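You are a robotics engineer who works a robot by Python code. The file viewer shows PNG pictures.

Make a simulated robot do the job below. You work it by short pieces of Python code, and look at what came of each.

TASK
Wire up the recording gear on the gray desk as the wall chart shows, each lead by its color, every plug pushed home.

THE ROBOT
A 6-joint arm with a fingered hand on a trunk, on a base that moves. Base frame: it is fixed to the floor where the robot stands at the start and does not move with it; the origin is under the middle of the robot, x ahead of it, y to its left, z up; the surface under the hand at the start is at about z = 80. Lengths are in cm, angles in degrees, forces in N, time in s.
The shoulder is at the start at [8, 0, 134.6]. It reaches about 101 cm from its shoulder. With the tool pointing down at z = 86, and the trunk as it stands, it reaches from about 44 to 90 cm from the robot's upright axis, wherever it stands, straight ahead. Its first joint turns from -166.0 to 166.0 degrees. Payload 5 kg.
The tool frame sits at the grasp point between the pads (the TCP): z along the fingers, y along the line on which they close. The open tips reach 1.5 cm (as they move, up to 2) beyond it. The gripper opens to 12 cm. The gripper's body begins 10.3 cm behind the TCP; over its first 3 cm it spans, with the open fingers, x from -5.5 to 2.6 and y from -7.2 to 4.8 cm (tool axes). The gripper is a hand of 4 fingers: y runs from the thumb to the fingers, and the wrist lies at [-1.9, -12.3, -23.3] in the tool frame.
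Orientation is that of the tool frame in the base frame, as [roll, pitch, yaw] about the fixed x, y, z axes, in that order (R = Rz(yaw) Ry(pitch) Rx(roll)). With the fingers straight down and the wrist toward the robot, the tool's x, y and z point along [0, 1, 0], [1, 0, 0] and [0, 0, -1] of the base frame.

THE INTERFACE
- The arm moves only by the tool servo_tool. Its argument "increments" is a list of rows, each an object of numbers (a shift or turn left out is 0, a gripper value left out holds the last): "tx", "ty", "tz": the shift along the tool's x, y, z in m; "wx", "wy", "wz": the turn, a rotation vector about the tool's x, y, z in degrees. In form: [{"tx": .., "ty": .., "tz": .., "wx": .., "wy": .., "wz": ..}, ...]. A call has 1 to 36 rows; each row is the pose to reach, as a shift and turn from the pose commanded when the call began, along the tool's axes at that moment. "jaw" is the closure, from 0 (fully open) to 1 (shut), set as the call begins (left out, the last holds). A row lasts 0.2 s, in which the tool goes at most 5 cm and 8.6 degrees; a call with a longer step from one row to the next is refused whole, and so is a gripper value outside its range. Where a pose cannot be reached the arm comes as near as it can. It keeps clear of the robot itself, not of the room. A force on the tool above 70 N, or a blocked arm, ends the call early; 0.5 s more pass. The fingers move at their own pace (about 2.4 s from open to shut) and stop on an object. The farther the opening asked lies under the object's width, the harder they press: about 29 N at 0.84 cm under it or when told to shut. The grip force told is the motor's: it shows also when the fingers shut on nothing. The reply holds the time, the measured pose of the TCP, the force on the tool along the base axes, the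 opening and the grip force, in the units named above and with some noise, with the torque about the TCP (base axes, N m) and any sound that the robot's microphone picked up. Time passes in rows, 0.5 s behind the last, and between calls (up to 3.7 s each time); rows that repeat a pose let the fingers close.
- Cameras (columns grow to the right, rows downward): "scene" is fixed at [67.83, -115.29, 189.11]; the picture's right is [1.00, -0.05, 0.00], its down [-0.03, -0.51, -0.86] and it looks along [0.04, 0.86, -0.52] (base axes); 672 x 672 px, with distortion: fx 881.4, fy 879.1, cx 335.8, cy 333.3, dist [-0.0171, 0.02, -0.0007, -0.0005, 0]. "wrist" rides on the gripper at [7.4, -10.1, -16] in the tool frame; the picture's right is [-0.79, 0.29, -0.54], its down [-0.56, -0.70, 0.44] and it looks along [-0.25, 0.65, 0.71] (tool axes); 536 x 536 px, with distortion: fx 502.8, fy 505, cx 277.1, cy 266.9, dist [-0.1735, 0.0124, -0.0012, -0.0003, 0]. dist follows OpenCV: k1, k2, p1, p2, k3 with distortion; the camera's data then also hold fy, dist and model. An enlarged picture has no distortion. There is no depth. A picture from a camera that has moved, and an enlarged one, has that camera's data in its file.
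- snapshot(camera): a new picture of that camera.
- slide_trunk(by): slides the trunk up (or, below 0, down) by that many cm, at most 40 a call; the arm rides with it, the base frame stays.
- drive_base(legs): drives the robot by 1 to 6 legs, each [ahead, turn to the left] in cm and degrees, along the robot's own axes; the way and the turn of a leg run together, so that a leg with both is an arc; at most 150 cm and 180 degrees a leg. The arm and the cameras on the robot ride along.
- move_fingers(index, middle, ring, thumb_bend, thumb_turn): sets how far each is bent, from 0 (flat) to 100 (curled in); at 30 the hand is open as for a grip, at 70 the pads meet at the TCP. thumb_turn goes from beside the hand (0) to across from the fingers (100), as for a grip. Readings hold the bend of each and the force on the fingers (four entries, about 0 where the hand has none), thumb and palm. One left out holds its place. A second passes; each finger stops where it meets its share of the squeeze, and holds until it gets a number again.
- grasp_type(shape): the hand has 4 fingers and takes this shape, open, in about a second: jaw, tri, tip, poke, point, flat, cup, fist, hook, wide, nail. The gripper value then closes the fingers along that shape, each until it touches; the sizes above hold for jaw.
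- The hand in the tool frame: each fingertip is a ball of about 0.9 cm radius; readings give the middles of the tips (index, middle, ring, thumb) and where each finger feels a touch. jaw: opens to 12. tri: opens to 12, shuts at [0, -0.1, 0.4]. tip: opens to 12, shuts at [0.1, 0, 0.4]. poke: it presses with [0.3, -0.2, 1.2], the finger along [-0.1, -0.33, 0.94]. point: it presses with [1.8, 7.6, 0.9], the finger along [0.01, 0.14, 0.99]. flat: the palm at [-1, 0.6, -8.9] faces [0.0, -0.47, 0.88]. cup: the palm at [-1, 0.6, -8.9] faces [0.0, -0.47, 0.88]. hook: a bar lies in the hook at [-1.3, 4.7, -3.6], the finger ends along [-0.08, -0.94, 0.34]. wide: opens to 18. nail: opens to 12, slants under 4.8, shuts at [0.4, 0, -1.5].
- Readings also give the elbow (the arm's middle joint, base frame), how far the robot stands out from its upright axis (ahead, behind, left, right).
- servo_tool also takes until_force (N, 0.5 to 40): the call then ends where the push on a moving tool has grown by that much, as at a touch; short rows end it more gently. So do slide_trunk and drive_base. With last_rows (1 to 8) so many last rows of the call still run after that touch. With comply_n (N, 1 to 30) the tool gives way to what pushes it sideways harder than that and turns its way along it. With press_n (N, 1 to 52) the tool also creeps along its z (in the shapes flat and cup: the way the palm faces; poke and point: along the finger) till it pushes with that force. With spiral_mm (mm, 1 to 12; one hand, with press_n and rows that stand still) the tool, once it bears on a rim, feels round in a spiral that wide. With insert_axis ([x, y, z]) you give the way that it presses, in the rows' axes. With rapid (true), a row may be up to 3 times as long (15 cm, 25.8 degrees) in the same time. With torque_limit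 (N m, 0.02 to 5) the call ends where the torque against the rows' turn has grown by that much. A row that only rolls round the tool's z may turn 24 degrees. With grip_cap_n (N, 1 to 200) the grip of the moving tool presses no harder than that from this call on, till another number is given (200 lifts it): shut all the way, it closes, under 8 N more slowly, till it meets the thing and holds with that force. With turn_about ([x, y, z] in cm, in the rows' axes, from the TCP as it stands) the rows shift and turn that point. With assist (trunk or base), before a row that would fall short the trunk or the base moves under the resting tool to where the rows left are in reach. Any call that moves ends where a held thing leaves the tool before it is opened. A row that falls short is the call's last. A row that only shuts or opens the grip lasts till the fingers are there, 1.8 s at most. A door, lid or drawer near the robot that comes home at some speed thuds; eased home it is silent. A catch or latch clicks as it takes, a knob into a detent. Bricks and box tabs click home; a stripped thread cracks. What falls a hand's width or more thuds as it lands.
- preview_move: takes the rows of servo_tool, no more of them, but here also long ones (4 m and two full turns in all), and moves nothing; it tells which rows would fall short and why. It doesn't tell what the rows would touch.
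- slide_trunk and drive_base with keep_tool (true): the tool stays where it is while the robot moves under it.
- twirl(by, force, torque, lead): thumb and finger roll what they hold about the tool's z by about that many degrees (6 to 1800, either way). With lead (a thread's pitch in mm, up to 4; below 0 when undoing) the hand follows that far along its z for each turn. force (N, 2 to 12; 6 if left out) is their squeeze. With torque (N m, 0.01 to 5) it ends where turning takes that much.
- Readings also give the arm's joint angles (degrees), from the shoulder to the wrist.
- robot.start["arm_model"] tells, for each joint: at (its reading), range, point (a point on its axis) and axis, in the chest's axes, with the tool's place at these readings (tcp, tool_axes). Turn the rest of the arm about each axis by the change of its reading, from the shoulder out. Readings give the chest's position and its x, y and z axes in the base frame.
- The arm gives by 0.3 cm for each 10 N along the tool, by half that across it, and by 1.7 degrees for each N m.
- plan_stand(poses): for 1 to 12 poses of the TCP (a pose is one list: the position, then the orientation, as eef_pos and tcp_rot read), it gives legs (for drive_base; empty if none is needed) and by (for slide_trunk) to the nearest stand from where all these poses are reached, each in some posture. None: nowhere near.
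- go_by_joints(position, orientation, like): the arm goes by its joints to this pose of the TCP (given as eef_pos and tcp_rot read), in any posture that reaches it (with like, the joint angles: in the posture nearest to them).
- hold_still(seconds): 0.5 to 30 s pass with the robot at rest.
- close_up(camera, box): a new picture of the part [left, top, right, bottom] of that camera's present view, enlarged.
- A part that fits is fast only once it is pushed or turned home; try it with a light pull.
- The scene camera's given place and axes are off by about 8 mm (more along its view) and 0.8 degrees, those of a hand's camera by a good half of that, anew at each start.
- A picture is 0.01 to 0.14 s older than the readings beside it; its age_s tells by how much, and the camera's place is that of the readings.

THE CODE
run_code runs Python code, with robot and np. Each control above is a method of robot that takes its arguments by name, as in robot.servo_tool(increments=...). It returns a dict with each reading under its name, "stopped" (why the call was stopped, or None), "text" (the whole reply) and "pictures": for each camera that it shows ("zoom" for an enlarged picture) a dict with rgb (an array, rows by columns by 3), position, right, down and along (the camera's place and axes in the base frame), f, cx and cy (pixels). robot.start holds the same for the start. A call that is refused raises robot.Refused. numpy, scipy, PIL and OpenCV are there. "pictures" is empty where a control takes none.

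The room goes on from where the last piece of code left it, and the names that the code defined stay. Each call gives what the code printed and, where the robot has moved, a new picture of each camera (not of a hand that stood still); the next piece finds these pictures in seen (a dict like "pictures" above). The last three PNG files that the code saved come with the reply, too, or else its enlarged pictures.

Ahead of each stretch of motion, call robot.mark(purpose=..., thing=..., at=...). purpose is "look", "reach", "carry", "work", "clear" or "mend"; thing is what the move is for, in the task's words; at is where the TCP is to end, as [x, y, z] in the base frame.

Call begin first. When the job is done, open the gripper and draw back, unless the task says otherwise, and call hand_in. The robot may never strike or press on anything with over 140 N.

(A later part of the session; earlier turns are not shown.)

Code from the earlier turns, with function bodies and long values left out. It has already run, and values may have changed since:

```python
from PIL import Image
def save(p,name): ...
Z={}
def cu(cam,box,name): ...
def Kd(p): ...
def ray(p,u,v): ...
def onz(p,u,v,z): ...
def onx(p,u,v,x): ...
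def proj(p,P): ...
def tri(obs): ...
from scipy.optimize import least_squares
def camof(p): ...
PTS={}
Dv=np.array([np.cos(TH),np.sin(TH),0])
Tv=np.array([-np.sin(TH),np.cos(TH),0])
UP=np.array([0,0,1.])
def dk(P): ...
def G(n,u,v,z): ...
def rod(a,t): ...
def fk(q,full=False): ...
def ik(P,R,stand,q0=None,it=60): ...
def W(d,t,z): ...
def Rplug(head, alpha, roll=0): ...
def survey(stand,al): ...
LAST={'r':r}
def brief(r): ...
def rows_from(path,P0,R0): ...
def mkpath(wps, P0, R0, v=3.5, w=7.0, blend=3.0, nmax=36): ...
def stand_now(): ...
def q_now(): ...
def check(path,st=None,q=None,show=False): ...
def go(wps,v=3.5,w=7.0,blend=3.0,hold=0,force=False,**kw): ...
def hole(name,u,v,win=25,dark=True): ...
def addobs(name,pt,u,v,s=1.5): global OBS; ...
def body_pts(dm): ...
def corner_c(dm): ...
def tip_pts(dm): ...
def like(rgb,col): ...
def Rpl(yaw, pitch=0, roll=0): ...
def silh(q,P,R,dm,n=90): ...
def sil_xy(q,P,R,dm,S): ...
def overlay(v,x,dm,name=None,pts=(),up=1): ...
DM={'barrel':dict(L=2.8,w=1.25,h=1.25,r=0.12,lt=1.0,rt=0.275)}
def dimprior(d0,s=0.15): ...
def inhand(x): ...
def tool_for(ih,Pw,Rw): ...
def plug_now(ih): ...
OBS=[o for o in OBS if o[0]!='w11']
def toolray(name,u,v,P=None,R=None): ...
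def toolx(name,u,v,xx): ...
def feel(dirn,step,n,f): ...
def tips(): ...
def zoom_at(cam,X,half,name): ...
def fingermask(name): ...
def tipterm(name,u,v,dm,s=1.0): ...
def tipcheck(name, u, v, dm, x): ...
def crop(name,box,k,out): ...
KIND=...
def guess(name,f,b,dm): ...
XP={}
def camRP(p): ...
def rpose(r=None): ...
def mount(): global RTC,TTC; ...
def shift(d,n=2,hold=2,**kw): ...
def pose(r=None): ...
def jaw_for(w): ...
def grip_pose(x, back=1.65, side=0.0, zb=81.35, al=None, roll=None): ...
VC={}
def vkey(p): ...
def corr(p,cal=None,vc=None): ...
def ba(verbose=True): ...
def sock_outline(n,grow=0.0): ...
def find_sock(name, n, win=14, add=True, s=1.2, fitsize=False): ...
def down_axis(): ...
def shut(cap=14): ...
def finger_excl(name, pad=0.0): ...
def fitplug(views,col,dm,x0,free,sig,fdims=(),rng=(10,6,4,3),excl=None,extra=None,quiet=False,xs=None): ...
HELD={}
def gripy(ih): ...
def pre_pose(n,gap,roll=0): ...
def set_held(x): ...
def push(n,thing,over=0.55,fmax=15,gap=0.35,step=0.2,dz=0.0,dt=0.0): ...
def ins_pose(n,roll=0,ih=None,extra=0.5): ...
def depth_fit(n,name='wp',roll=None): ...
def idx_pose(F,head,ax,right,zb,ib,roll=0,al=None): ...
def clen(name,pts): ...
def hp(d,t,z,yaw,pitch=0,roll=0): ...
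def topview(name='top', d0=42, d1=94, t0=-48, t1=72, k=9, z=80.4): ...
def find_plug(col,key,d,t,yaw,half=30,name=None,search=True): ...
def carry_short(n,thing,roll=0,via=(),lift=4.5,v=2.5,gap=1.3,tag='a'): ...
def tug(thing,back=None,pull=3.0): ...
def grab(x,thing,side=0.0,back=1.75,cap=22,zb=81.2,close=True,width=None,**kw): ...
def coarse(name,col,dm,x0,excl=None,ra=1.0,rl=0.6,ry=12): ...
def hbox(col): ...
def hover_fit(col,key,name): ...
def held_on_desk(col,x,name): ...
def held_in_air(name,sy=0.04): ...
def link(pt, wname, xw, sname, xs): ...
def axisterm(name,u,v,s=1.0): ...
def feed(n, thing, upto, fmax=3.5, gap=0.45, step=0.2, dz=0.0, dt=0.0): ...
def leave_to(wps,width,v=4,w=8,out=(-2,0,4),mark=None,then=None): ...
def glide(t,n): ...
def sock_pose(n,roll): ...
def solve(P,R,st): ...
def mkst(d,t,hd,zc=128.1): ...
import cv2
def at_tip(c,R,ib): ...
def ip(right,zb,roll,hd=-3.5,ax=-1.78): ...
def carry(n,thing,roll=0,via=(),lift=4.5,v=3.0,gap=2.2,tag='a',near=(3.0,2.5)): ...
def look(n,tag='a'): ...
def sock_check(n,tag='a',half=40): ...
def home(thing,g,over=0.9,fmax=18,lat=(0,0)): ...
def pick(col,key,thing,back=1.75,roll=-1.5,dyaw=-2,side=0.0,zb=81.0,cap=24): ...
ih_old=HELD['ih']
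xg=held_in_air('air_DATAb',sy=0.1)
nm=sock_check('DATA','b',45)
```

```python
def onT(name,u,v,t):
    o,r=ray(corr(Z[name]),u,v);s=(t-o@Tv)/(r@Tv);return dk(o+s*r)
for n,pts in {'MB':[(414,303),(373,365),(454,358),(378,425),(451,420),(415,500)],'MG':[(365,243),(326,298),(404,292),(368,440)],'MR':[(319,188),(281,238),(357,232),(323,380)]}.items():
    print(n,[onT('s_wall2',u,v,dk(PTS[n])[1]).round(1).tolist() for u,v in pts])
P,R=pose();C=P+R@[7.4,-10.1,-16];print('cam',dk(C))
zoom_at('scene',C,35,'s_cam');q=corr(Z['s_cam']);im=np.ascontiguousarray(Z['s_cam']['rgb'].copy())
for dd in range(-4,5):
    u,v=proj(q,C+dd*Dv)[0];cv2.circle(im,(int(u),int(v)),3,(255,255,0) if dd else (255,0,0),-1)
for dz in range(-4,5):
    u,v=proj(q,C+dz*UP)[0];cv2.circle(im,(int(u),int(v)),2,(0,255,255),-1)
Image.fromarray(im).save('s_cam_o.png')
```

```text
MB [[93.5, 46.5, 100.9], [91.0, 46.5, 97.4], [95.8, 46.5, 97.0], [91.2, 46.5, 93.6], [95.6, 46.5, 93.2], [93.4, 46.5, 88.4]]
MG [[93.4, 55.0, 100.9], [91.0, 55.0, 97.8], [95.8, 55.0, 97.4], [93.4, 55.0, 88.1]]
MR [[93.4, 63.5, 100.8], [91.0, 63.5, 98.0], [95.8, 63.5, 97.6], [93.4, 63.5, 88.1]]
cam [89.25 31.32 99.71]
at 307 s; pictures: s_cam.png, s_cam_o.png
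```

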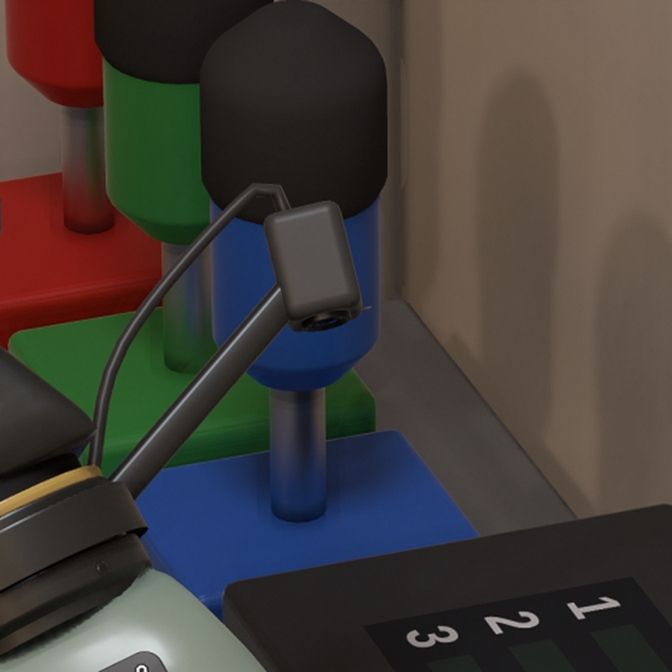

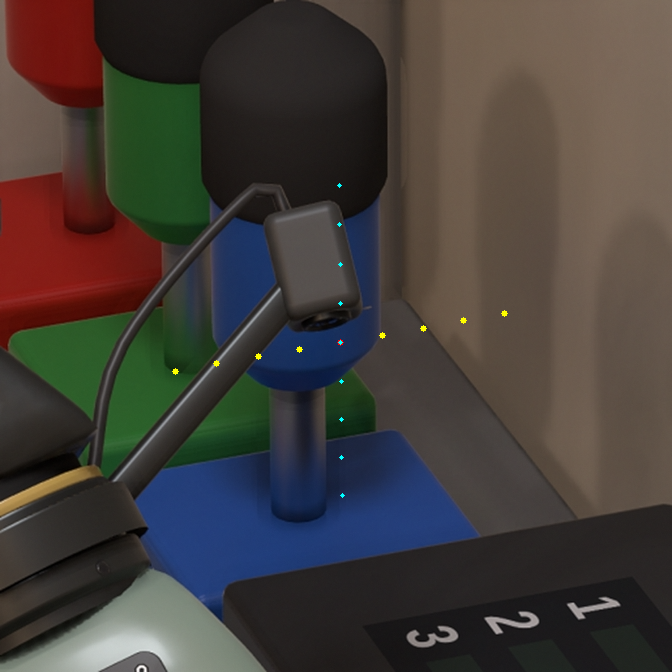

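```python
x=find_plug('red','r1',77.0,34.2,90)
xh=x.copy();xh[3]-=2
Ph,Rh=grip_pose(xh,1.8,0,83.1,roll=-1.5)
r=leave_to([(W(80,28,87.5),Rplug(45,21,-1)),(Ph+[0,0,2.0],Rh),(Ph,Rh)],2.5,mark='red lead');tips()
dm=DM['jack'];zoom_at('wrist',W(*x[:3])+Rpl(x[3])@[0.0,0,0],105,'h_r1');ex=finger_excl('h_r1')
y,dm2=fitplug(['h_r1'],'red',dm,coarse('h_r1','red',dm,x,ex),[0,1,3],[.3,.3,2],fdims=('L','w','h'),rng=(10,6,3),excl=ex);overlay('h_r1',y,dm2);print(y-x)
```

```text
fit [76.73 33.61 80.69 95.68  0.    0.  ] {} n [81] med 0.25 sd [0.01, 0.02, 0.41]
t 308.7 stop: None | DTz [87.53 20.77 82.39] rot [178.7, -20.3, 15.9] | F(DTz) [ 0.02 -0.63 -0.1 ] w 2.65 gf 0.1 q [-7.3, 34.4, 0.0, 73.2, -40.5, -92.4, 97.2]
   > mean force: [0.27, 0.06, -0.28]
   > joints allow a turn about the tool's z of: [80.0, -240.0]
t 312.4 stop: None | DTz [76.72 32.05 81.47] rot [178.3, -19.8, 110.9] | F(DTz) [-0.28 -0.23  0.8 ] w 2.59 gf 0.0 q [6.0, 15.2, 0.0, 102.6, 22.5, -81.0, 0.1]
   > joints allow a turn about the tool's z of: [80.0, -110.0]
tips [[78.81, 31.89, 82.97], [74.33, 31.57, 83.04]] [0.3, 2.18, -1.49] [0.33, -2.31, -1.69] [0.1, 0.1, 0.0, 0.0, 0.0, 0.0]
fit [76.61 33.52 80.69 95.57  0.    0.  ] {'L': 2.764, 'w': 1.778, 'h': 0.844} n [55] med 0.11 sd [0.03, 0.01, 0.57, 0.08, 0.48, 0.86]
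[-0.11 -0.09  0.   -0.11  0.    0.  ]
at 312 s; pictures: scene, wrist, s_r1_o.png, h_r1.png, h_r1_o.png
```

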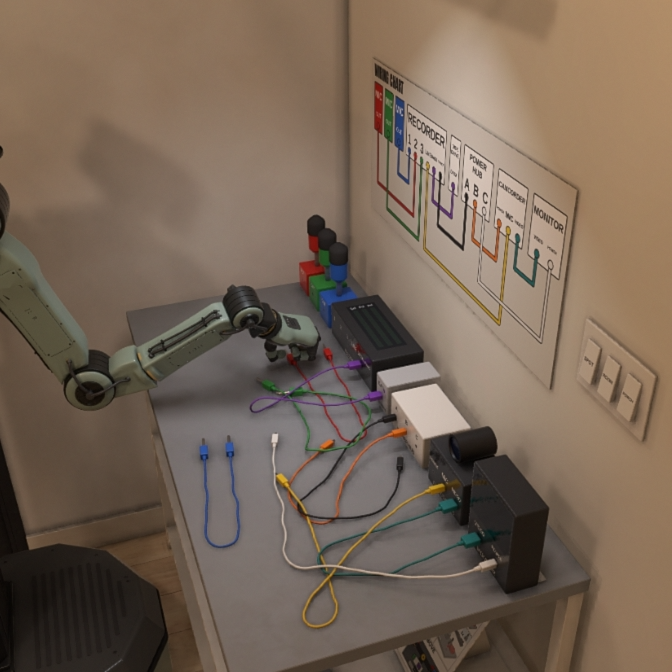

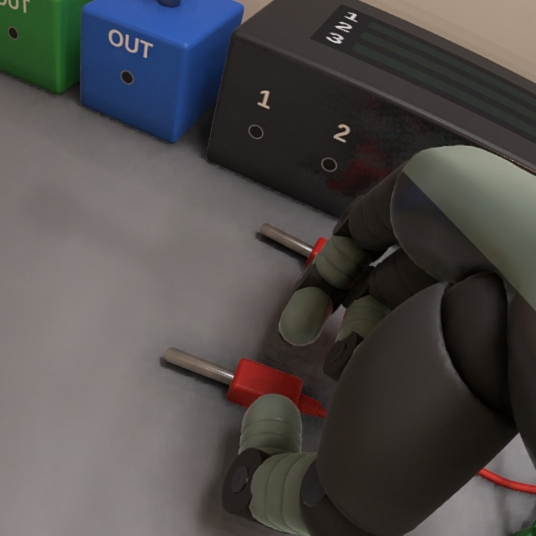

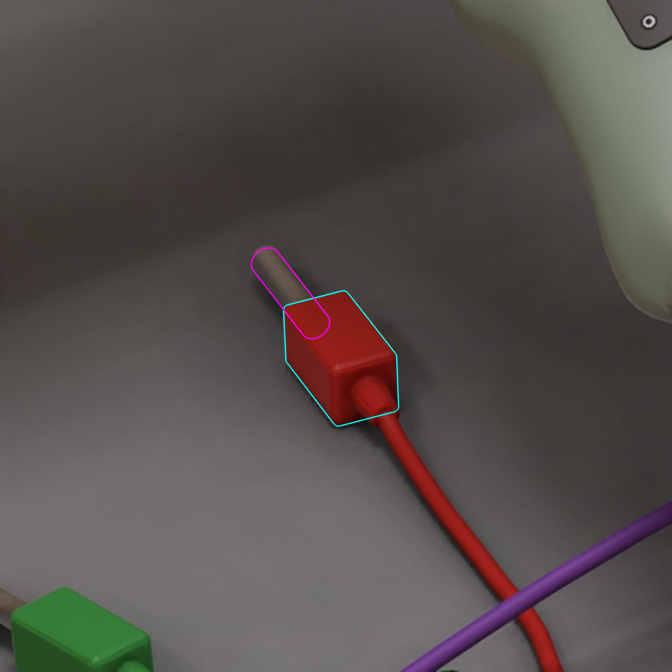

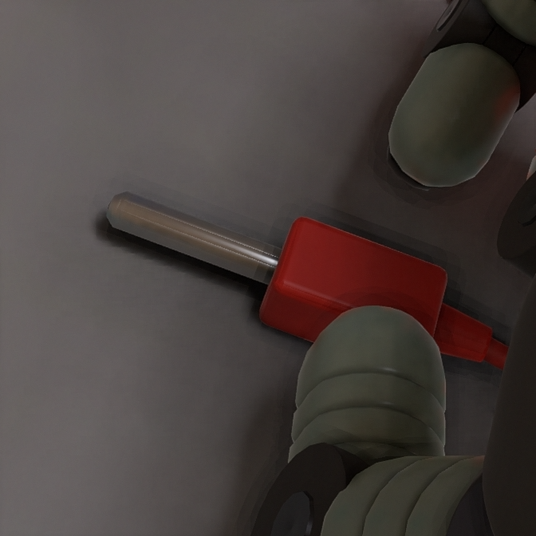

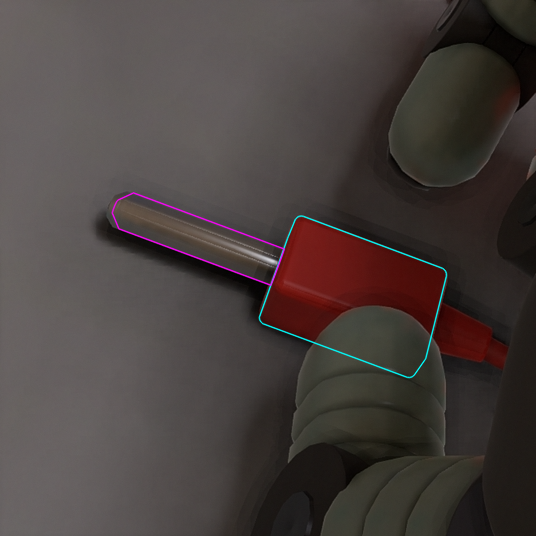

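```python
DM['jack']['lt']=3.0
for n in('MG','MB','R1','R2'):
    zoom_at('wrist',PTS[n],45 if n!='MG' else 45,'w_%s_r'%n)
    try:find_sock('w_%s_r'%n,n,win=24,add=True)
    except Exception as e:print(n,e)
ba();print([(n,dk(PTS[n])) for n in('MR','MG','MB','R1','R2','R3','LINE','DATA','POW')])
dm=DM['jack'];y,_=fitplug(['h_r1'],'red',dm,y,[0,1,3],[.3,.3,2],rng=(6,3),excl=ex);XP['r1']=y
```

```text
w_MG_r MG score 0.70 shift -1.6 18.7 [101.3 201.8]
w_MB_r MB score 0.87 shift -1.9 19.3 [279.  303.8]
w_R1_r R1 score 1.08 shift -0.2 19.8 [274.9 296.4]
w_R2_r R2 score 1.24 shift -0.2 19.2 [265.1 293. ]
cal {'scene': array([-0.31, -0.85,  0.36,  0.95, -0.53, -0.05]), 'wrist': array([-0.12,  0.24, -0.05,  0.11, -0.59, -0.05])} rms 0.48 viewcorr rms [0.04 0.04 0.02 0.03 0.04 0.02]
[('MR', array([89.34, 63.45, 83.45])), ('MG', array([89.32, 54.92, 83.45])), ('MB', array([89.32, 46.44, 83.44])), ('R1', array([89.3 , 38.26, 83.44])), ('R2', array([89.29, 33.86, 83.45])), ('R3', array([89.29, 29.45, 83.45])), ('LINE', array([89.28, 25.03, 83.45])), ('DATA', array([89.26, 20.82, 83.45])), ('POW', array([89.27, 16.64, 83.45]))]
fit [76.75 33.58 80.69 94.96  0.    0.  ] {} n [47] med 0.55 sd [0.02, 0.01, 1.01]
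at 312 s; pictures: w_MB_r.png, w_R1_r.png, w_R2_r.png
```

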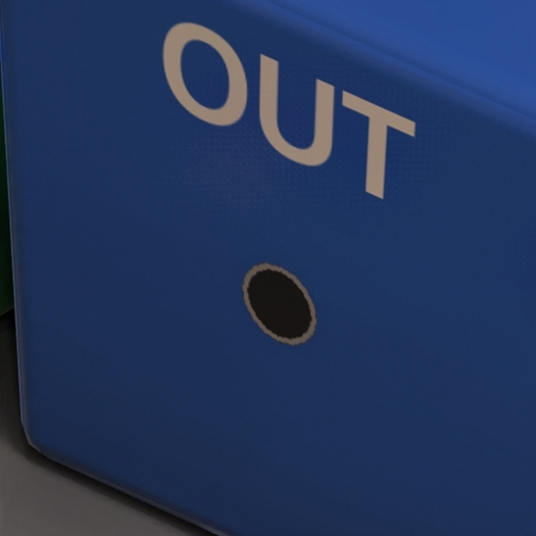

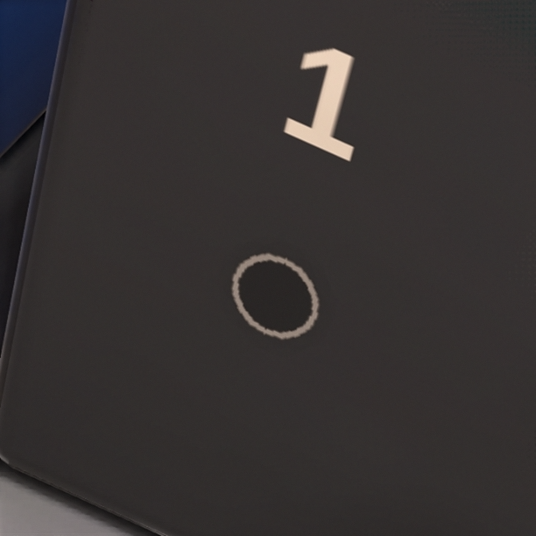

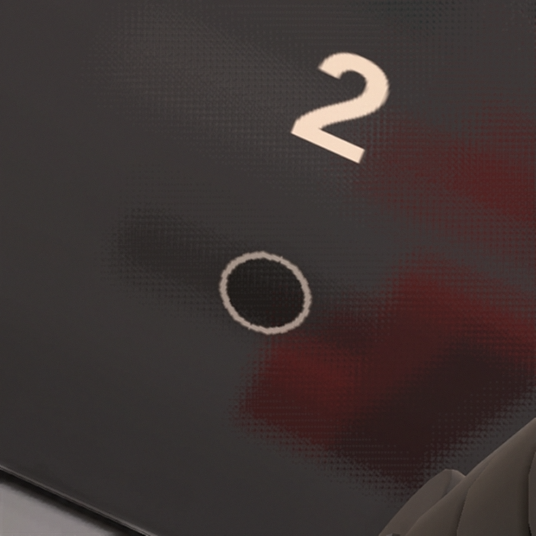

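```python
xg=pick('red','r1','red lead',back=1.95)
```

```text
t 313.9 stop: None | DTz [77.17 31.9  79.48] rot [178.8, -20.0, 110.1] | F(DTz) [0.79 0.18 0.6 ] w 2.59 gf 0.0 q [6.0, 15.1, 0.0, 99.5, 22.5, -78.2, -0.6]
   > touch: [-, -, -, [-0.28, -2.49, -0.63]]
   > joints allow a turn about the tool's z of: [90.0, -130.0]
tips [[79.28, 31.72, 80.95], [74.8, 31.45, 81.06]] [0.3, 2.18, -1.49] [0.33, -2.31, -1.69] [0.1, 0.1, 0.1, 0.0, 0.8, 0.0]
touch [None, None, None, [74.65, 31.23, 79.85]]
t 316.5 stop: None | DTz [77.27 31.74 79.28] rot [178.8, -20.0, 110.1] | F(DTz) [-0.18 -0.26  2.5 ] w 0.9 gf 23.8 q [6.1, 15.0, 0.0, 99.3, 22.5, -78.1, -0.7]
   > mean force: [0.1, -0.27, 2.97]
   > touch: [[0.84, 0.47, -1.24], -, -, [0.66, -1.11, -1.23]]
   > joints allow a turn about the tool's z of: [90.0, -120.0]
tips [[78.22, 32.25, 81.03], [75.58, 31.45, 81.11]] [1.02, 1.08, -1.49] [0.44, -1.6, -1.84] [19.7, 0.0, 0.0, 0.0, 22.1, 0.1]
touch [[77.62, 32.14, 80.72], None, None, [76.06, 31.89, 80.62]]
fit [ 76.68  33.59  80.68 100.39  -0.32   1.17] {'L': 2.682, 'w': 1.442, 'h': 1.436} n [45] med 0.61 sd [0.02, 0.02, 0.02, 0.79, 0.66, 1.76, 0.02, 0.02, 0.02]
in hand [ 2.24 -0.4  -0.71] touch [[0.84, 0.47, -1.24], None, None, [0.66, -1.11, -1.23]]
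at 317 s; pictures: scene, wrist, hd_r1.png, hd_r1_o.png
```

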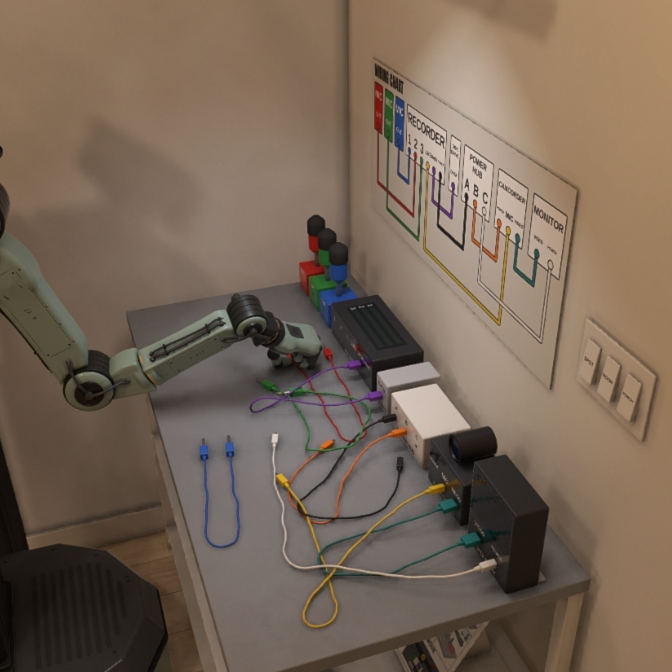

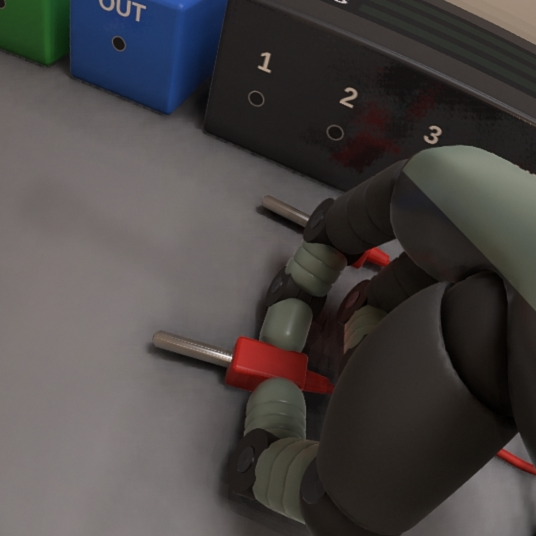

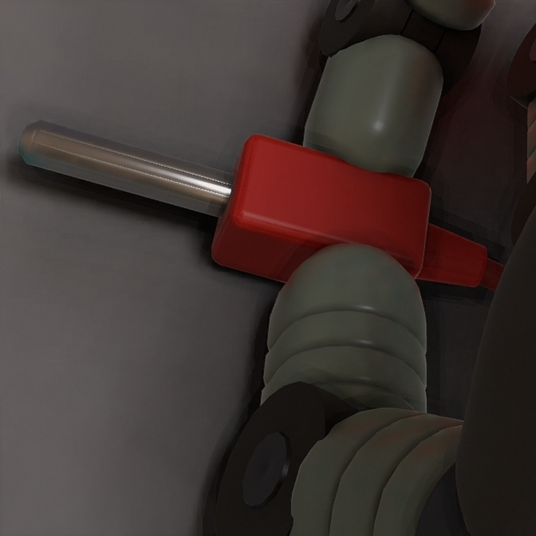

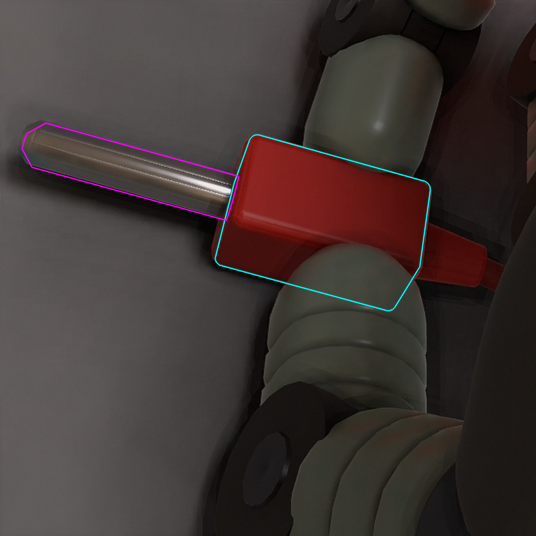

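```python
def show_path(wps,v=3.0,w=7.5,blend=2.5):
    P0,R0=pose();path=mkpath(wps,P0,R0,v,w,blend,35);q=q_now();st=stand_now()
    for P,R in path[::2]+[path[-1]]:
        q,e,ps=ik(P,R,st,q);print(dk(P).round(1),q.round(0),round(e,2),'wr',dk(ps[4]).round(1),'cam',dk(P+R@[7.4,-10.1,-16]).round(1),'el',dk(ps[2]).round(0))
    print(len(path))
P0,R0=pose();Pt,Rt=pre_pose('MR',2.0,30)
via=[hp(75,49,85.5,65,3,8),hp(78,61,85.5,18,0,26)]
show_path([(P0+[0,0,3],R0)]+via+[(Pt-1.5*Dv+[0,0,0.8],Rt),(Pt,Rt),ins_pose('MR',30,extra=0.9)])
```

```text
[77.2 31.8 80.1] [  6.  15. 100.  22. -79.  -0.] 0.01 wr [ 65.   21.3 101. ] cam [66.7 32.7 97.4] el [33. 25. 90.]
[76.6 34.8 82.6] [  1.  15. 106.  15. -82.  12.] 0.0 wr [ 63.7  25.5 103.7] cam [ 66.7  36.6 100.2] el [32. 27. 90.]
[75.5 40.6 83.2] [-10.  13. 110.   1. -83.  34.] 0.0 wr [ 61.7  33.8 104.7] cam [ 66.9  44.1 101.3] el [31. 29. 89.]
[74.5 46.3 83.8] [-21.  15. 109. -12. -88.  55.] 0.0 wr [ 60.3  42.2 105.7] cam [ 67.7  51.1 102.3] el [32. 32. 90.]
[74.7 50.7 84. ] [-28.  20. 103. -19. -95.  73.] 0.0 wr [ 61.3  48.6 106.7] cam [ 70.4  55.8 103.2] el [34. 35. 91.]
[75.2 54.8 84. ] [ -32.   26.   95.  -22. -102.   91.] 0.0 wr [ 63.3  54.3 107.6] cam [ 73.6  59.4 103.8] el [37. 38. 93.]
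[75.8 58.8 84.1] [ -35.   33.   85.  -21. -107.  108.] 0.0 wr [ 65.8  59.5 108.5] cam [ 76.6  62.3 104.1] el [39. 41. 96.]
[78.  62.1 83.6] [ -37.   41.   70.  -19. -106.  126.] 0.0 wr [ 69.3  63.6 108.5] cam [ 80.4  63.9 103.7] el [ 42.  44. 100.]
[82.4 63.9 82.4] [-36.  50.  50. -17. -98. 140.] 0.0 wr [ 74.2  66.  107.5] cam [ 85.1  64.4 102.6] el [ 46.  46. 105.]
[87.5 64.  82.1] [-33.  68.  12. -17. -77. 143.] 0.12 wr [ 79.2  65.9 107.1] cam [ 90.3  64.5 102.2] el [ 52.  48. 117.]
[88.3 64.  82.1] [-33.  72.   4. -17. -73. 144.] 0.78 wr [ 79.3  65.5 107.3] cam [ 91.1  64.5 102.2] el [ 51.  48. 115.]
20
at 317 s; pictures: none, as the robot has not moved
```

```python
P0,R0=pose();Pt,Rt=pre_pose('MR',5.2,33)
robot.mark(purpose='carry',thing='red lead, red microphone OUT',at=[float(a) for a in Pt+3*Dv])
r=go([(P0+[0,0,3],R0),hp(74,48,85.5,65,3,9),hp(76.5,60.5,85.2,18,0,29),(Pt,Rt)],v=3,w=7.5,blend=2.5);tips()
print(dk(ik(*pose(),stand_now(),q_now())[2][4]))
```

```text
t 320.5 stop: None | DTz [79.29 64.12 81.97] rot [-148.7, -13.6, 0.1] | F(DTz) [ 0.55 -0.59 -0.8 ] w 0.85 gf 23.8 q [-36.7, 43.9, 0.0, 62.0, -14.5, -101.7, 139.7]
   > touch: [[0.46, 0.58, -1.42], -, -, [0.42, -0.97, -1.42]]
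   > joints allow a turn about the tool's z of: [40.0, -290.0]
tips [[78.96, 62.42, 82.74], [79.39, 64.62, 84.4]] [0.44, 1.17, -1.45] [0.62, -1.6, -1.72] [19.3, 0.0, 0.1, 0.0, 19.2, 0.0]
touch [[79.07, 62.93, 83.01], None, None, [79.23, 64.27, 83.79]]
[ 71.01  64.97 107.13]
at 320 s; pictures: scene, wrist
```

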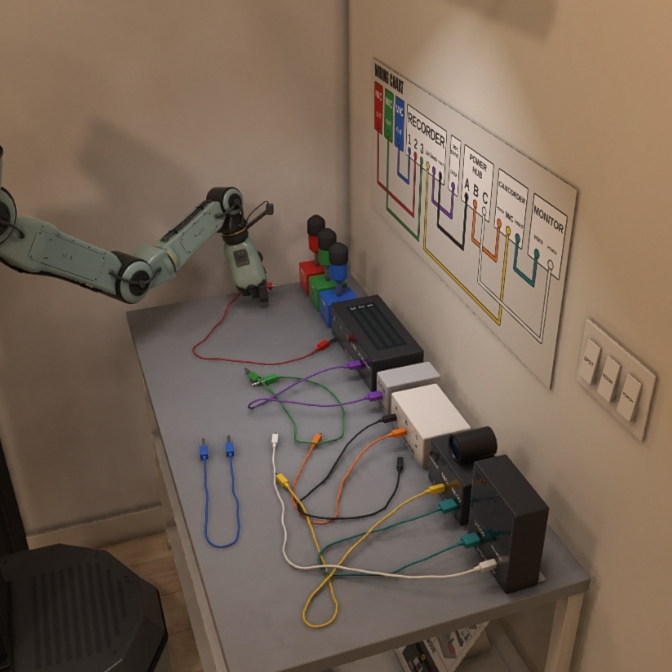

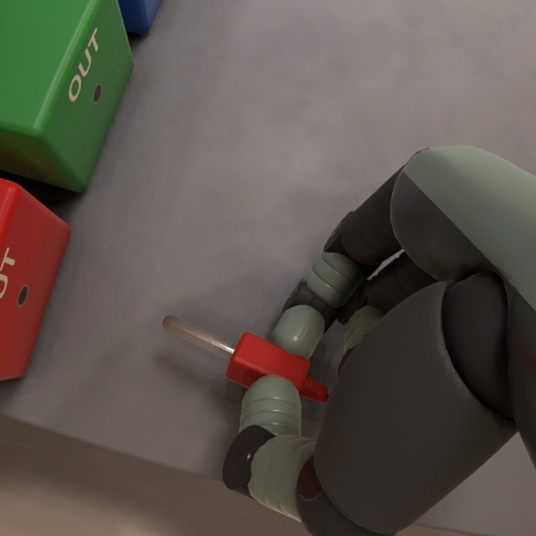

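```python
for n in('MR','MG'):
    zoom_at('wrist',PTS[n],45,'w_%s_s'%n);find_sock('w_%s_s'%n,n,win=24,add=True)
robot.mark(purpose='carry',thing='red lead, red microphone OUT',at=[float(a) for a in pose()[0]+3*Dv])
r=brief(robot.drive_base(legs=[[3.0,0]]));print(r['robot x, y, heading'],r['stands out']);tips()
cu('wrist',hbox('red'),'air_MR');zoom_at('scene',PTS['MR']-3*Dv,26,'sc_MR')
x0=plug_now(HELD['ih']);print(x0);overlay('air_MR',x0,HELD['dm']);overlay('sc_MR',x0,HELD['dm'],pts=[PTS['MR']])
Image.open('air_MR.png').save('air_MR.png')
```

```text
w_MR_s MR score 0.47 shift 8.0 13.3 [146.  280.1]
w_MG_s MG score 0.31 shift 5.8 17.1 [287.7 297.6]
t 321.7 stop: None | DTz [82.39 64.21 81.95] rot [-148.6, -13.5, 0.2] | F(DTz) [ 0.42 -0.34  0.2 ] w 0.85 gf 24.6 q [-36.7, 43.8, 0.0, 62.2, -14.5, -101.7, 139.6]
   > touch: [[0.38, 0.6, -1.32], -, -, [0.29, -0.86, -1.39]]
[4.73, 29.69, 16.2] [72.3, 29.6, 44.6, 33.8]
tips [[82.16, 62.5, 82.67], [82.45, 64.69, 84.3]] [0.44, 1.17, -1.45] [0.48, -1.56, -1.73] [20.4, 0.0, 0.0, 0.1, 20.3, 0.1]
touch [[82.22, 63.06, 82.84], None, None, [82.3, 64.3, 83.62]]
[84.29 63.67 83.28  0.32 -0.06 33.01]
at 322 s; pictures: scene, wrist, air_MR_o.png, sc_MR_o.png, air_MR.png
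```

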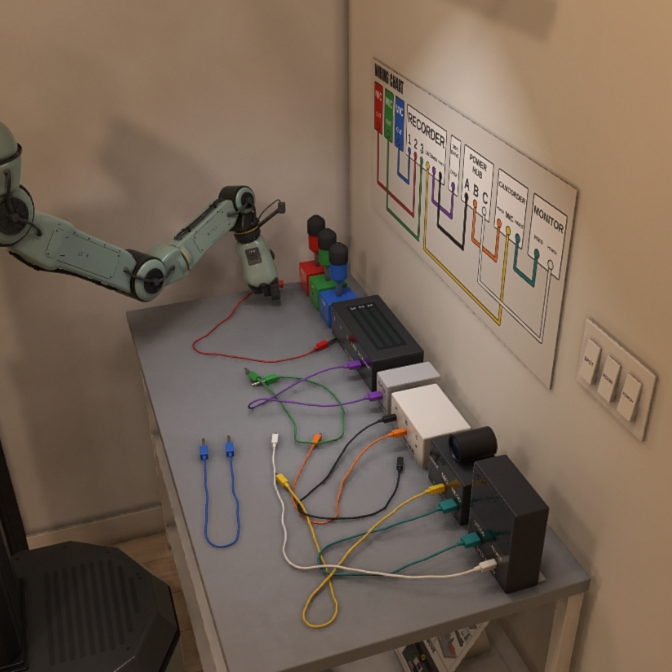

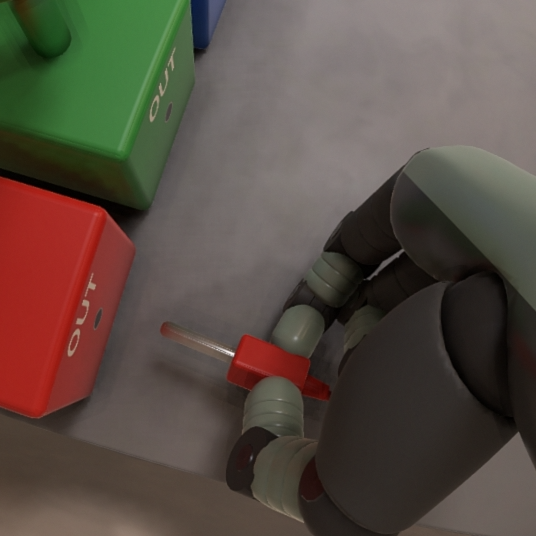

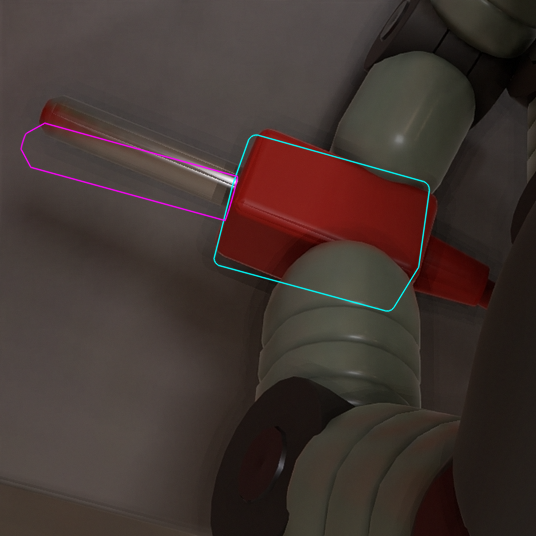

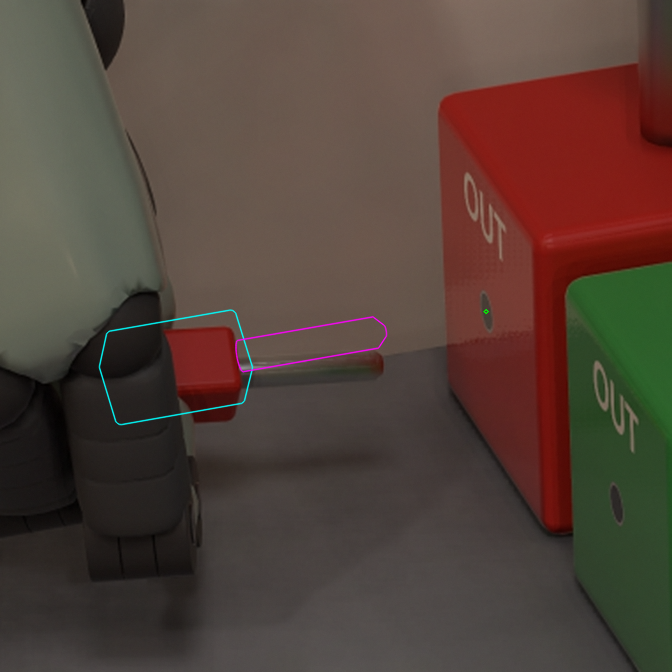

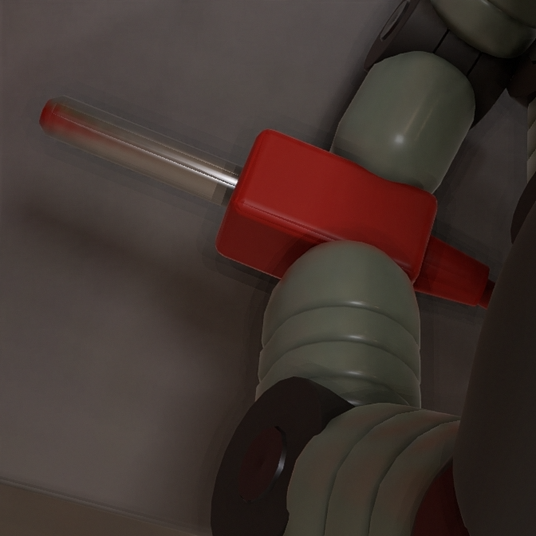

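```python
def lock(nm,n,u=None,v=None):
    # shift this wrist view so that the socket falls where it is seen
    if u is None:
        find_sock(nm,n,win=26,add=True);o=[o for o in OBS if o[0]==nm and o[1]==n][0];u,v=o[2:4]
    q=corr(Z[nm]);o,r=ray(q,u,v);X=PTS[n];d=(X-o)-((X-o)@r)*r
    p=Z[nm];Rc=np.array([p['right'],p['down'],p['along']],float).T
    # pictures of one stop share a key; the correction is kept in the full picture's camera axes
    k=vkey(p);c=VC.get(k,np.zeros(6)).copy();c[3:]+=Rc.T@d;VC[k]=c;print('lock',dk(d),'resid',proj(corr(Z[nm]),X)[0]-[u,v])
nm=sock_check('MR','a',45)
print([ (k,np.round(Z[nm][k],3)) for k in('along','cx','cy','f')],np.round(Z['air_MR']['along'],3))
```

```text
[('along', array([-0.02, -0.18, -0.98])), ('cx', np.float64(1254.9)), ('cy', np.float64(-5.5)), ('f', np.float64(2747.3))] [-0.02 -0.18 -0.98]
at 322 s; pictures: w_MR_a.png, w_MR_a_o.png
```

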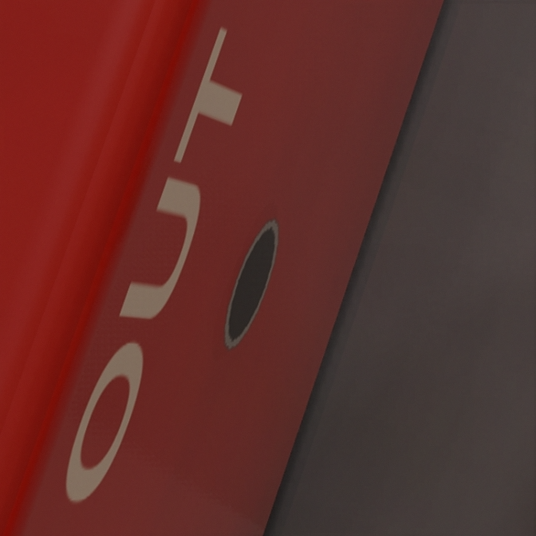

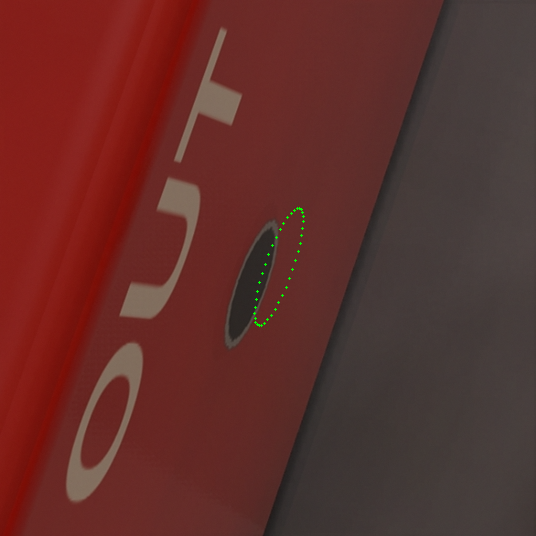

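```python
addobs(nm,'MR',251.5,284.5,1.5)
lock(nm,'MR',251.5,284.5)
def two_view(n,wn,sn,wtip,wroot,stip,sroot,ssock,x0=None,use_scene_body=True):
    col,dm=HELD['col'],HELD['dm'];x0=plug_now(HELD['ih']) if x0 is None else x0
    off=np.array(ssock)-proj(corr(Z[sn]),PTS[n])[0] if ssock is not None else np.zeros(2);print('scene offset',off)
    T=[]
    if wtip:T.append(tipterm(wn,*wtip,dm,1.5))
    if wroot:T.append(axisterm(wn,*wroot,1.5))
    if stip:T.append(tipterm(sn,*(np.array(stip)-off),dm,1.0))
    if sroot:T.append(axisterm(sn,*(np.array(sroot)-off),1.0))
    ex=finger_excl(wn);y0=gripy(HELD['ih0'])
    extra=lambda y,d:sum([t(y,d) for t in T],[])+[(gripy(inhand(y))-y0)/0.15]
    s=least_squares(lambda y:np.r_[extra(y,dm),(y-x0)/[.5,.5,.5,8,4,3]],x0);xs=s.x
    xg,_=fitplug([wn],col,dm,x0,[0,1,2,3,4,5],[.5,.5,.5,8,4,3],rng=(10,6,4,3),excl=ex,extra=extra,xs=xs)
    print('resid',np.round(extra(xg,dm),1),'tip',dk(W(*xg[:3])+Rpl(*xg[3:])@[dm['lt'],0,0]),'socket',dk(PTS[n]))
    overlay(wn,xg,dm);overlay(sn,xg,dm,pts=[PTS[n]]);HELD['ih']=inhand(xg);return xg
HELD['dm']['L']=2.74
xg=two_view('MR','air_MR','sc_MR',(61,120),(231,186),(367,366),(242,374),(486.5,311.5))
```

```text
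lock [-0.12 -0.16 -0.03] resid [ 0. -0.]
scene offset [0.84 0.45]
fit [84.12 63.36 83.06 -5.24 -4.34 32.59] {} n [48] med 0.28 sd [0.01, 0.01, 0.02, 0.31, 0.55, 1.68]
resid [ 0.5  0.5 -0.2  2.8  0.3 -0.2  1. ] tip [87.1  63.09 82.83] socket [89.34 63.45 83.45]
at 322 s; pictures: air_MR_o.png, sc_MR_o.png
```

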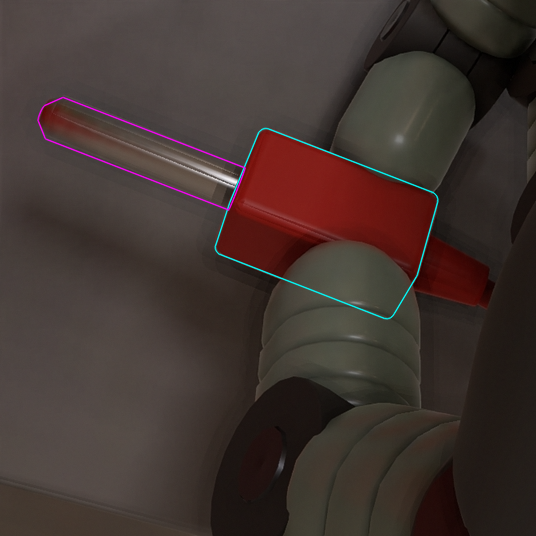

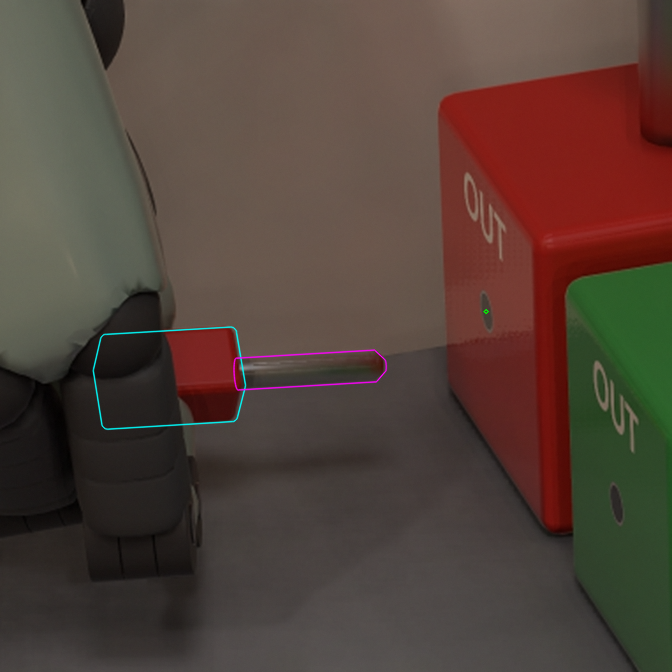

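```python
def lineup(n,thing,gap=0.5,roll=None):
    roll=plug_now(HELD['ih'])[5] if roll is None else roll
    Pt,Rt=pre_pose(n,gap,roll);robot.mark(purpose='carry',thing=thing,at=[float(a) for a in Pt])
    go([(Pt,Rt)],v=0.6,w=2.5,hold=1);tips()
def peek(n,tag):
    wn,sn='air_'+n+tag,'sc_'+n+tag
    cu('wrist',[135,275,345,485] if KIND[HELD['col']]=='jack' else [165,285,350,470],wn);zoom_at('scene',PTS[n]-1.5*Dv,22,sn)
    x0=plug_now(HELD['ih']);print('rigid',x0);overlay(wn,x0,HELD['dm'],pts=[PTS[n]]);overlay(sn,x0,HELD['dm'],pts=[PTS[n]])
    a=np.hstack([Z[wn]['rgb'],np.array(Image.open(wn+'_o.png'))]);Image.fromarray(a).save(wn+'_o.png')
    a=np.hstack([Z[sn]['rgb'],np.array(Image.open(sn+'_o.png'))]);Image.fromarray(a).save(sn+'_o.png')
    return wn,sn
lineup('MR','red lead, red microphone OUT',0.5,32)
wn,sn=peek('MR','b')
```

```text
t 323.2 stop: None | DTz [83.78 64.03 82.25] rot [-148.2, -18.0, 5.1] | F(DTz) [ 0.17 -0.47 -0.3 ] w 0.85 gf 23.7 q [-36.3, 42.7, 0.0, 63.6, -16.8, -97.3, 134.4]
   > touch: [[0.31, 0.53, -1.31], -, -, [0.22, -0.94, -1.41]]
   > joints allow a turn about the tool's z of: [50.0, -280.0]
tips [[83.69, 62.32, 83.01], [83.65, 64.55, 84.62]] [0.44, 1.17, -1.45] [0.48, -1.56, -1.73] [20.3, 0.0, 0.0, 0.0, 20.3, 0.0]
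touch [[83.63, 62.97, 83.18], None, None, [83.52, 64.21, 83.97]]
rigid [85.53 63.36 83.53 -0.23  0.19 32.11]
at 323 s; pictures: scene, wrist, sc_MRb.png, air_MRb_o.png, sc_MRb_o.png
```

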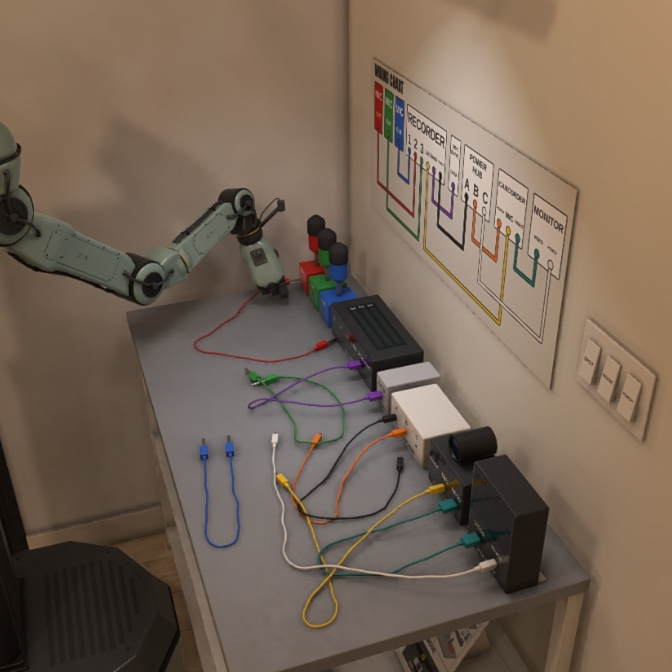

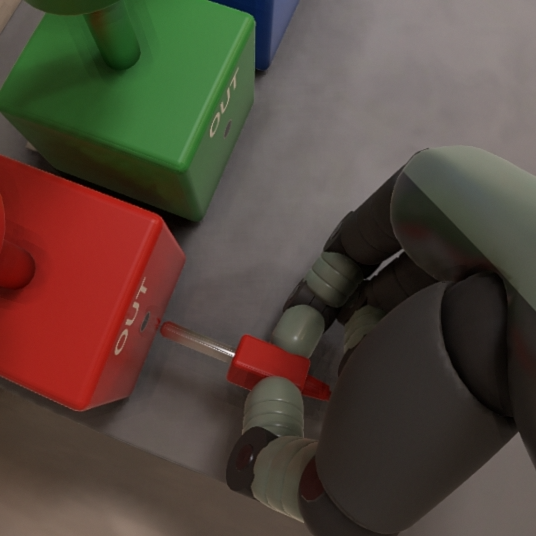

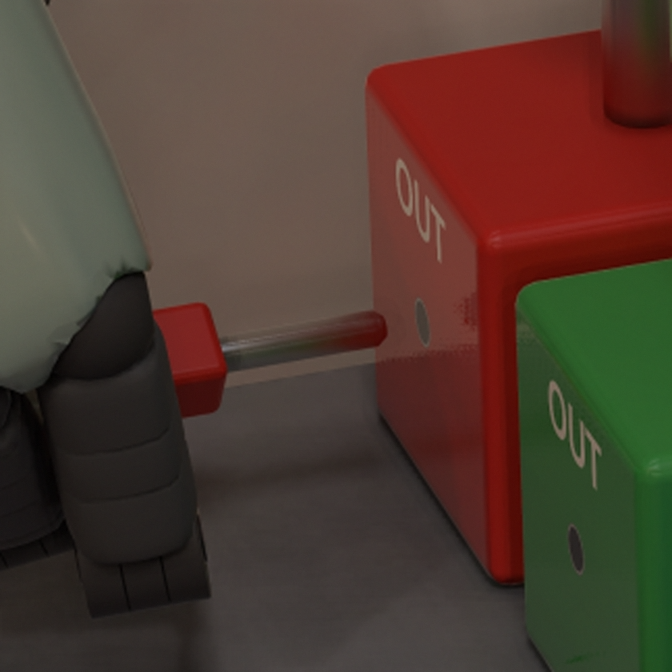

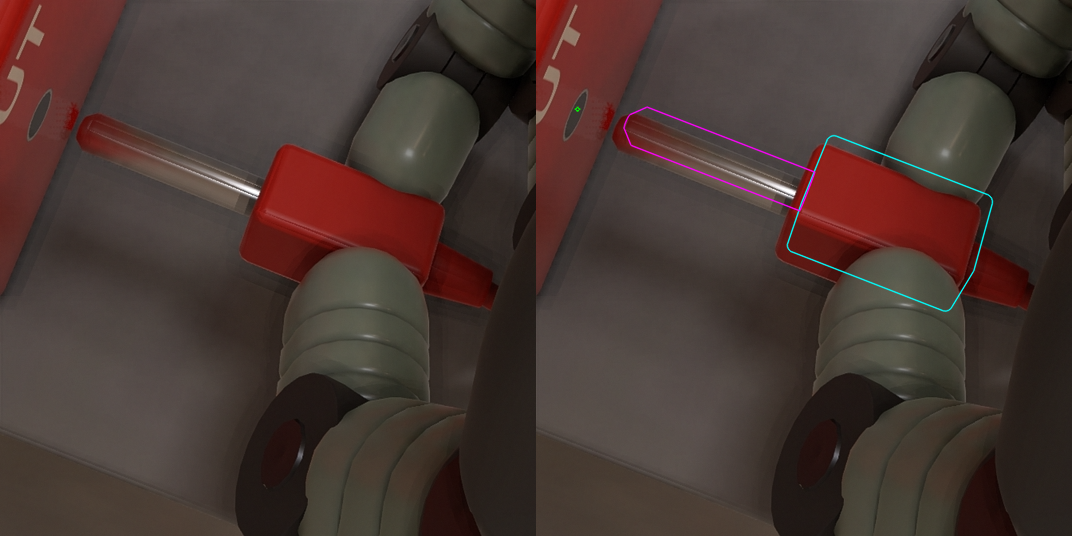

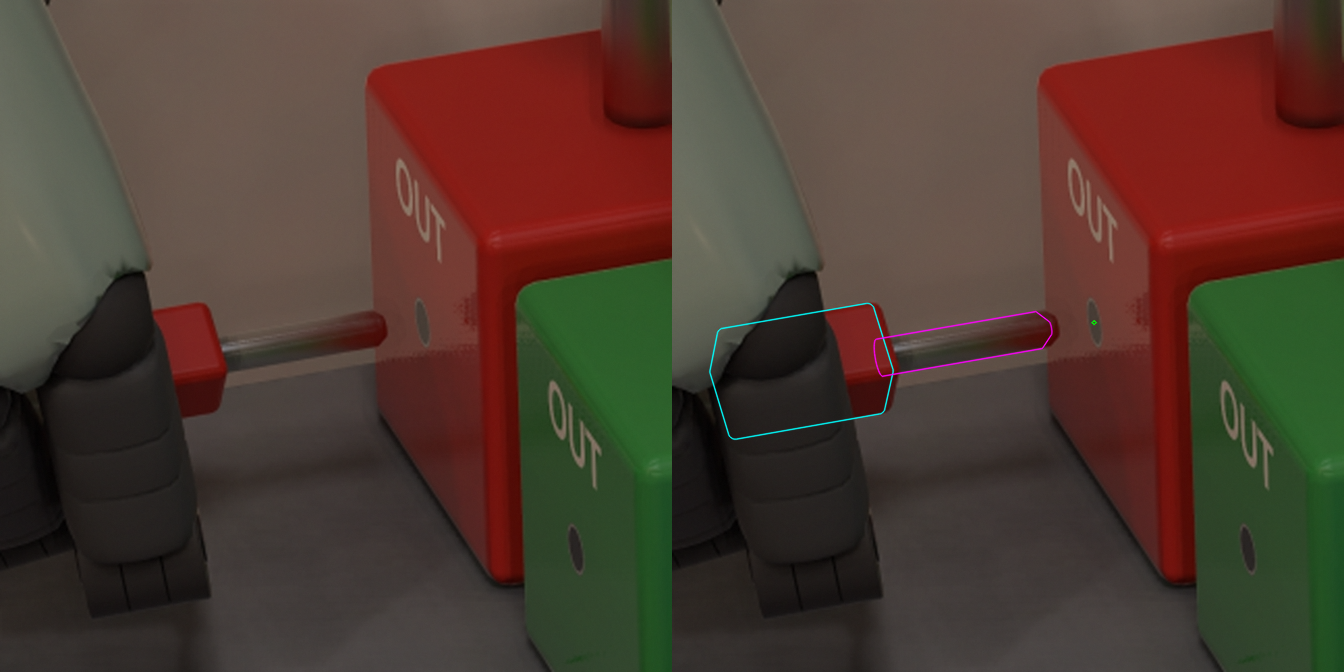

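```python
def slide(thing,d,fmax=5,lat=(0,0),step=0.25):
    P0,R0=pose();l=lat[0]*Tv+lat[1]*UP;robot.mark(purpose='work',thing=thing,at=[float(a) for a in P0+d*Dv+l]);k=int(np.ceil(d/step))
    path=[(P0+l*min(1,(i+1)/1.0)+Dv*d*(i+1)/k,R0) for i in range(k)];assert check(path)[0]<0.3
    r=brief(robot.servo_tool(increments=rows_from(path,P0,R0),until_force=fmax));tips();x=plug_now(HELD['ih']);print('rigid',x,'went %.2f'%((pose()[0]-P0)@Dv));return r
r=slide('red lead, red microphone OUT',2.9,5,(0,-0.04))
wn,sn=peek('MR','c')
```

```text
t 325.7 stop: stopped in row 10: the force on the tool changed by as much as was asked; the commanded pose now lies on the row's line, as far along as the tool got | DTz [85.95 63.96 82.15] rot [-148.2, -17.9, 5.0] | F(DTz) [ 1.67 -1.03 -0.2 ] w 0.81 gf 24.3 q [-35.3, 45.7, 0.0, 57.6, -16.5, -94.3, 134.5]
   > touch: [[0.6, 0.6, -1.24], -, -, [0.31, -0.94, -1.44]]
   > joints allow a turn about the tool's z of: [50.0, -260.0]
   > stopped in row 10: the force on the tool changed by as much as was asked; the commanded pose now lies on the row's line, as far along as the tool got
tips [[86.07, 62.2, 82.92], [85.71, 64.54, 84.49]] [0.72, 1.21, -1.4] [0.41, -1.59, -1.72] [20.7, 0.0, 0.0, 0.0, 19.3, 0.0]
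touch [[86.03, 62.83, 83.06], None, None, [85.71, 64.12, 83.91]]
rigid [87.64 63.3  83.42 -0.45  0.15 32.12] went 2.11
rigid [87.64 63.3  83.42 -0.45  0.15 32.12]
at 326 s; pictures: scene, wrist, sc_MRc.png, air_MRc_o.png, sc_MRc_o.png
```

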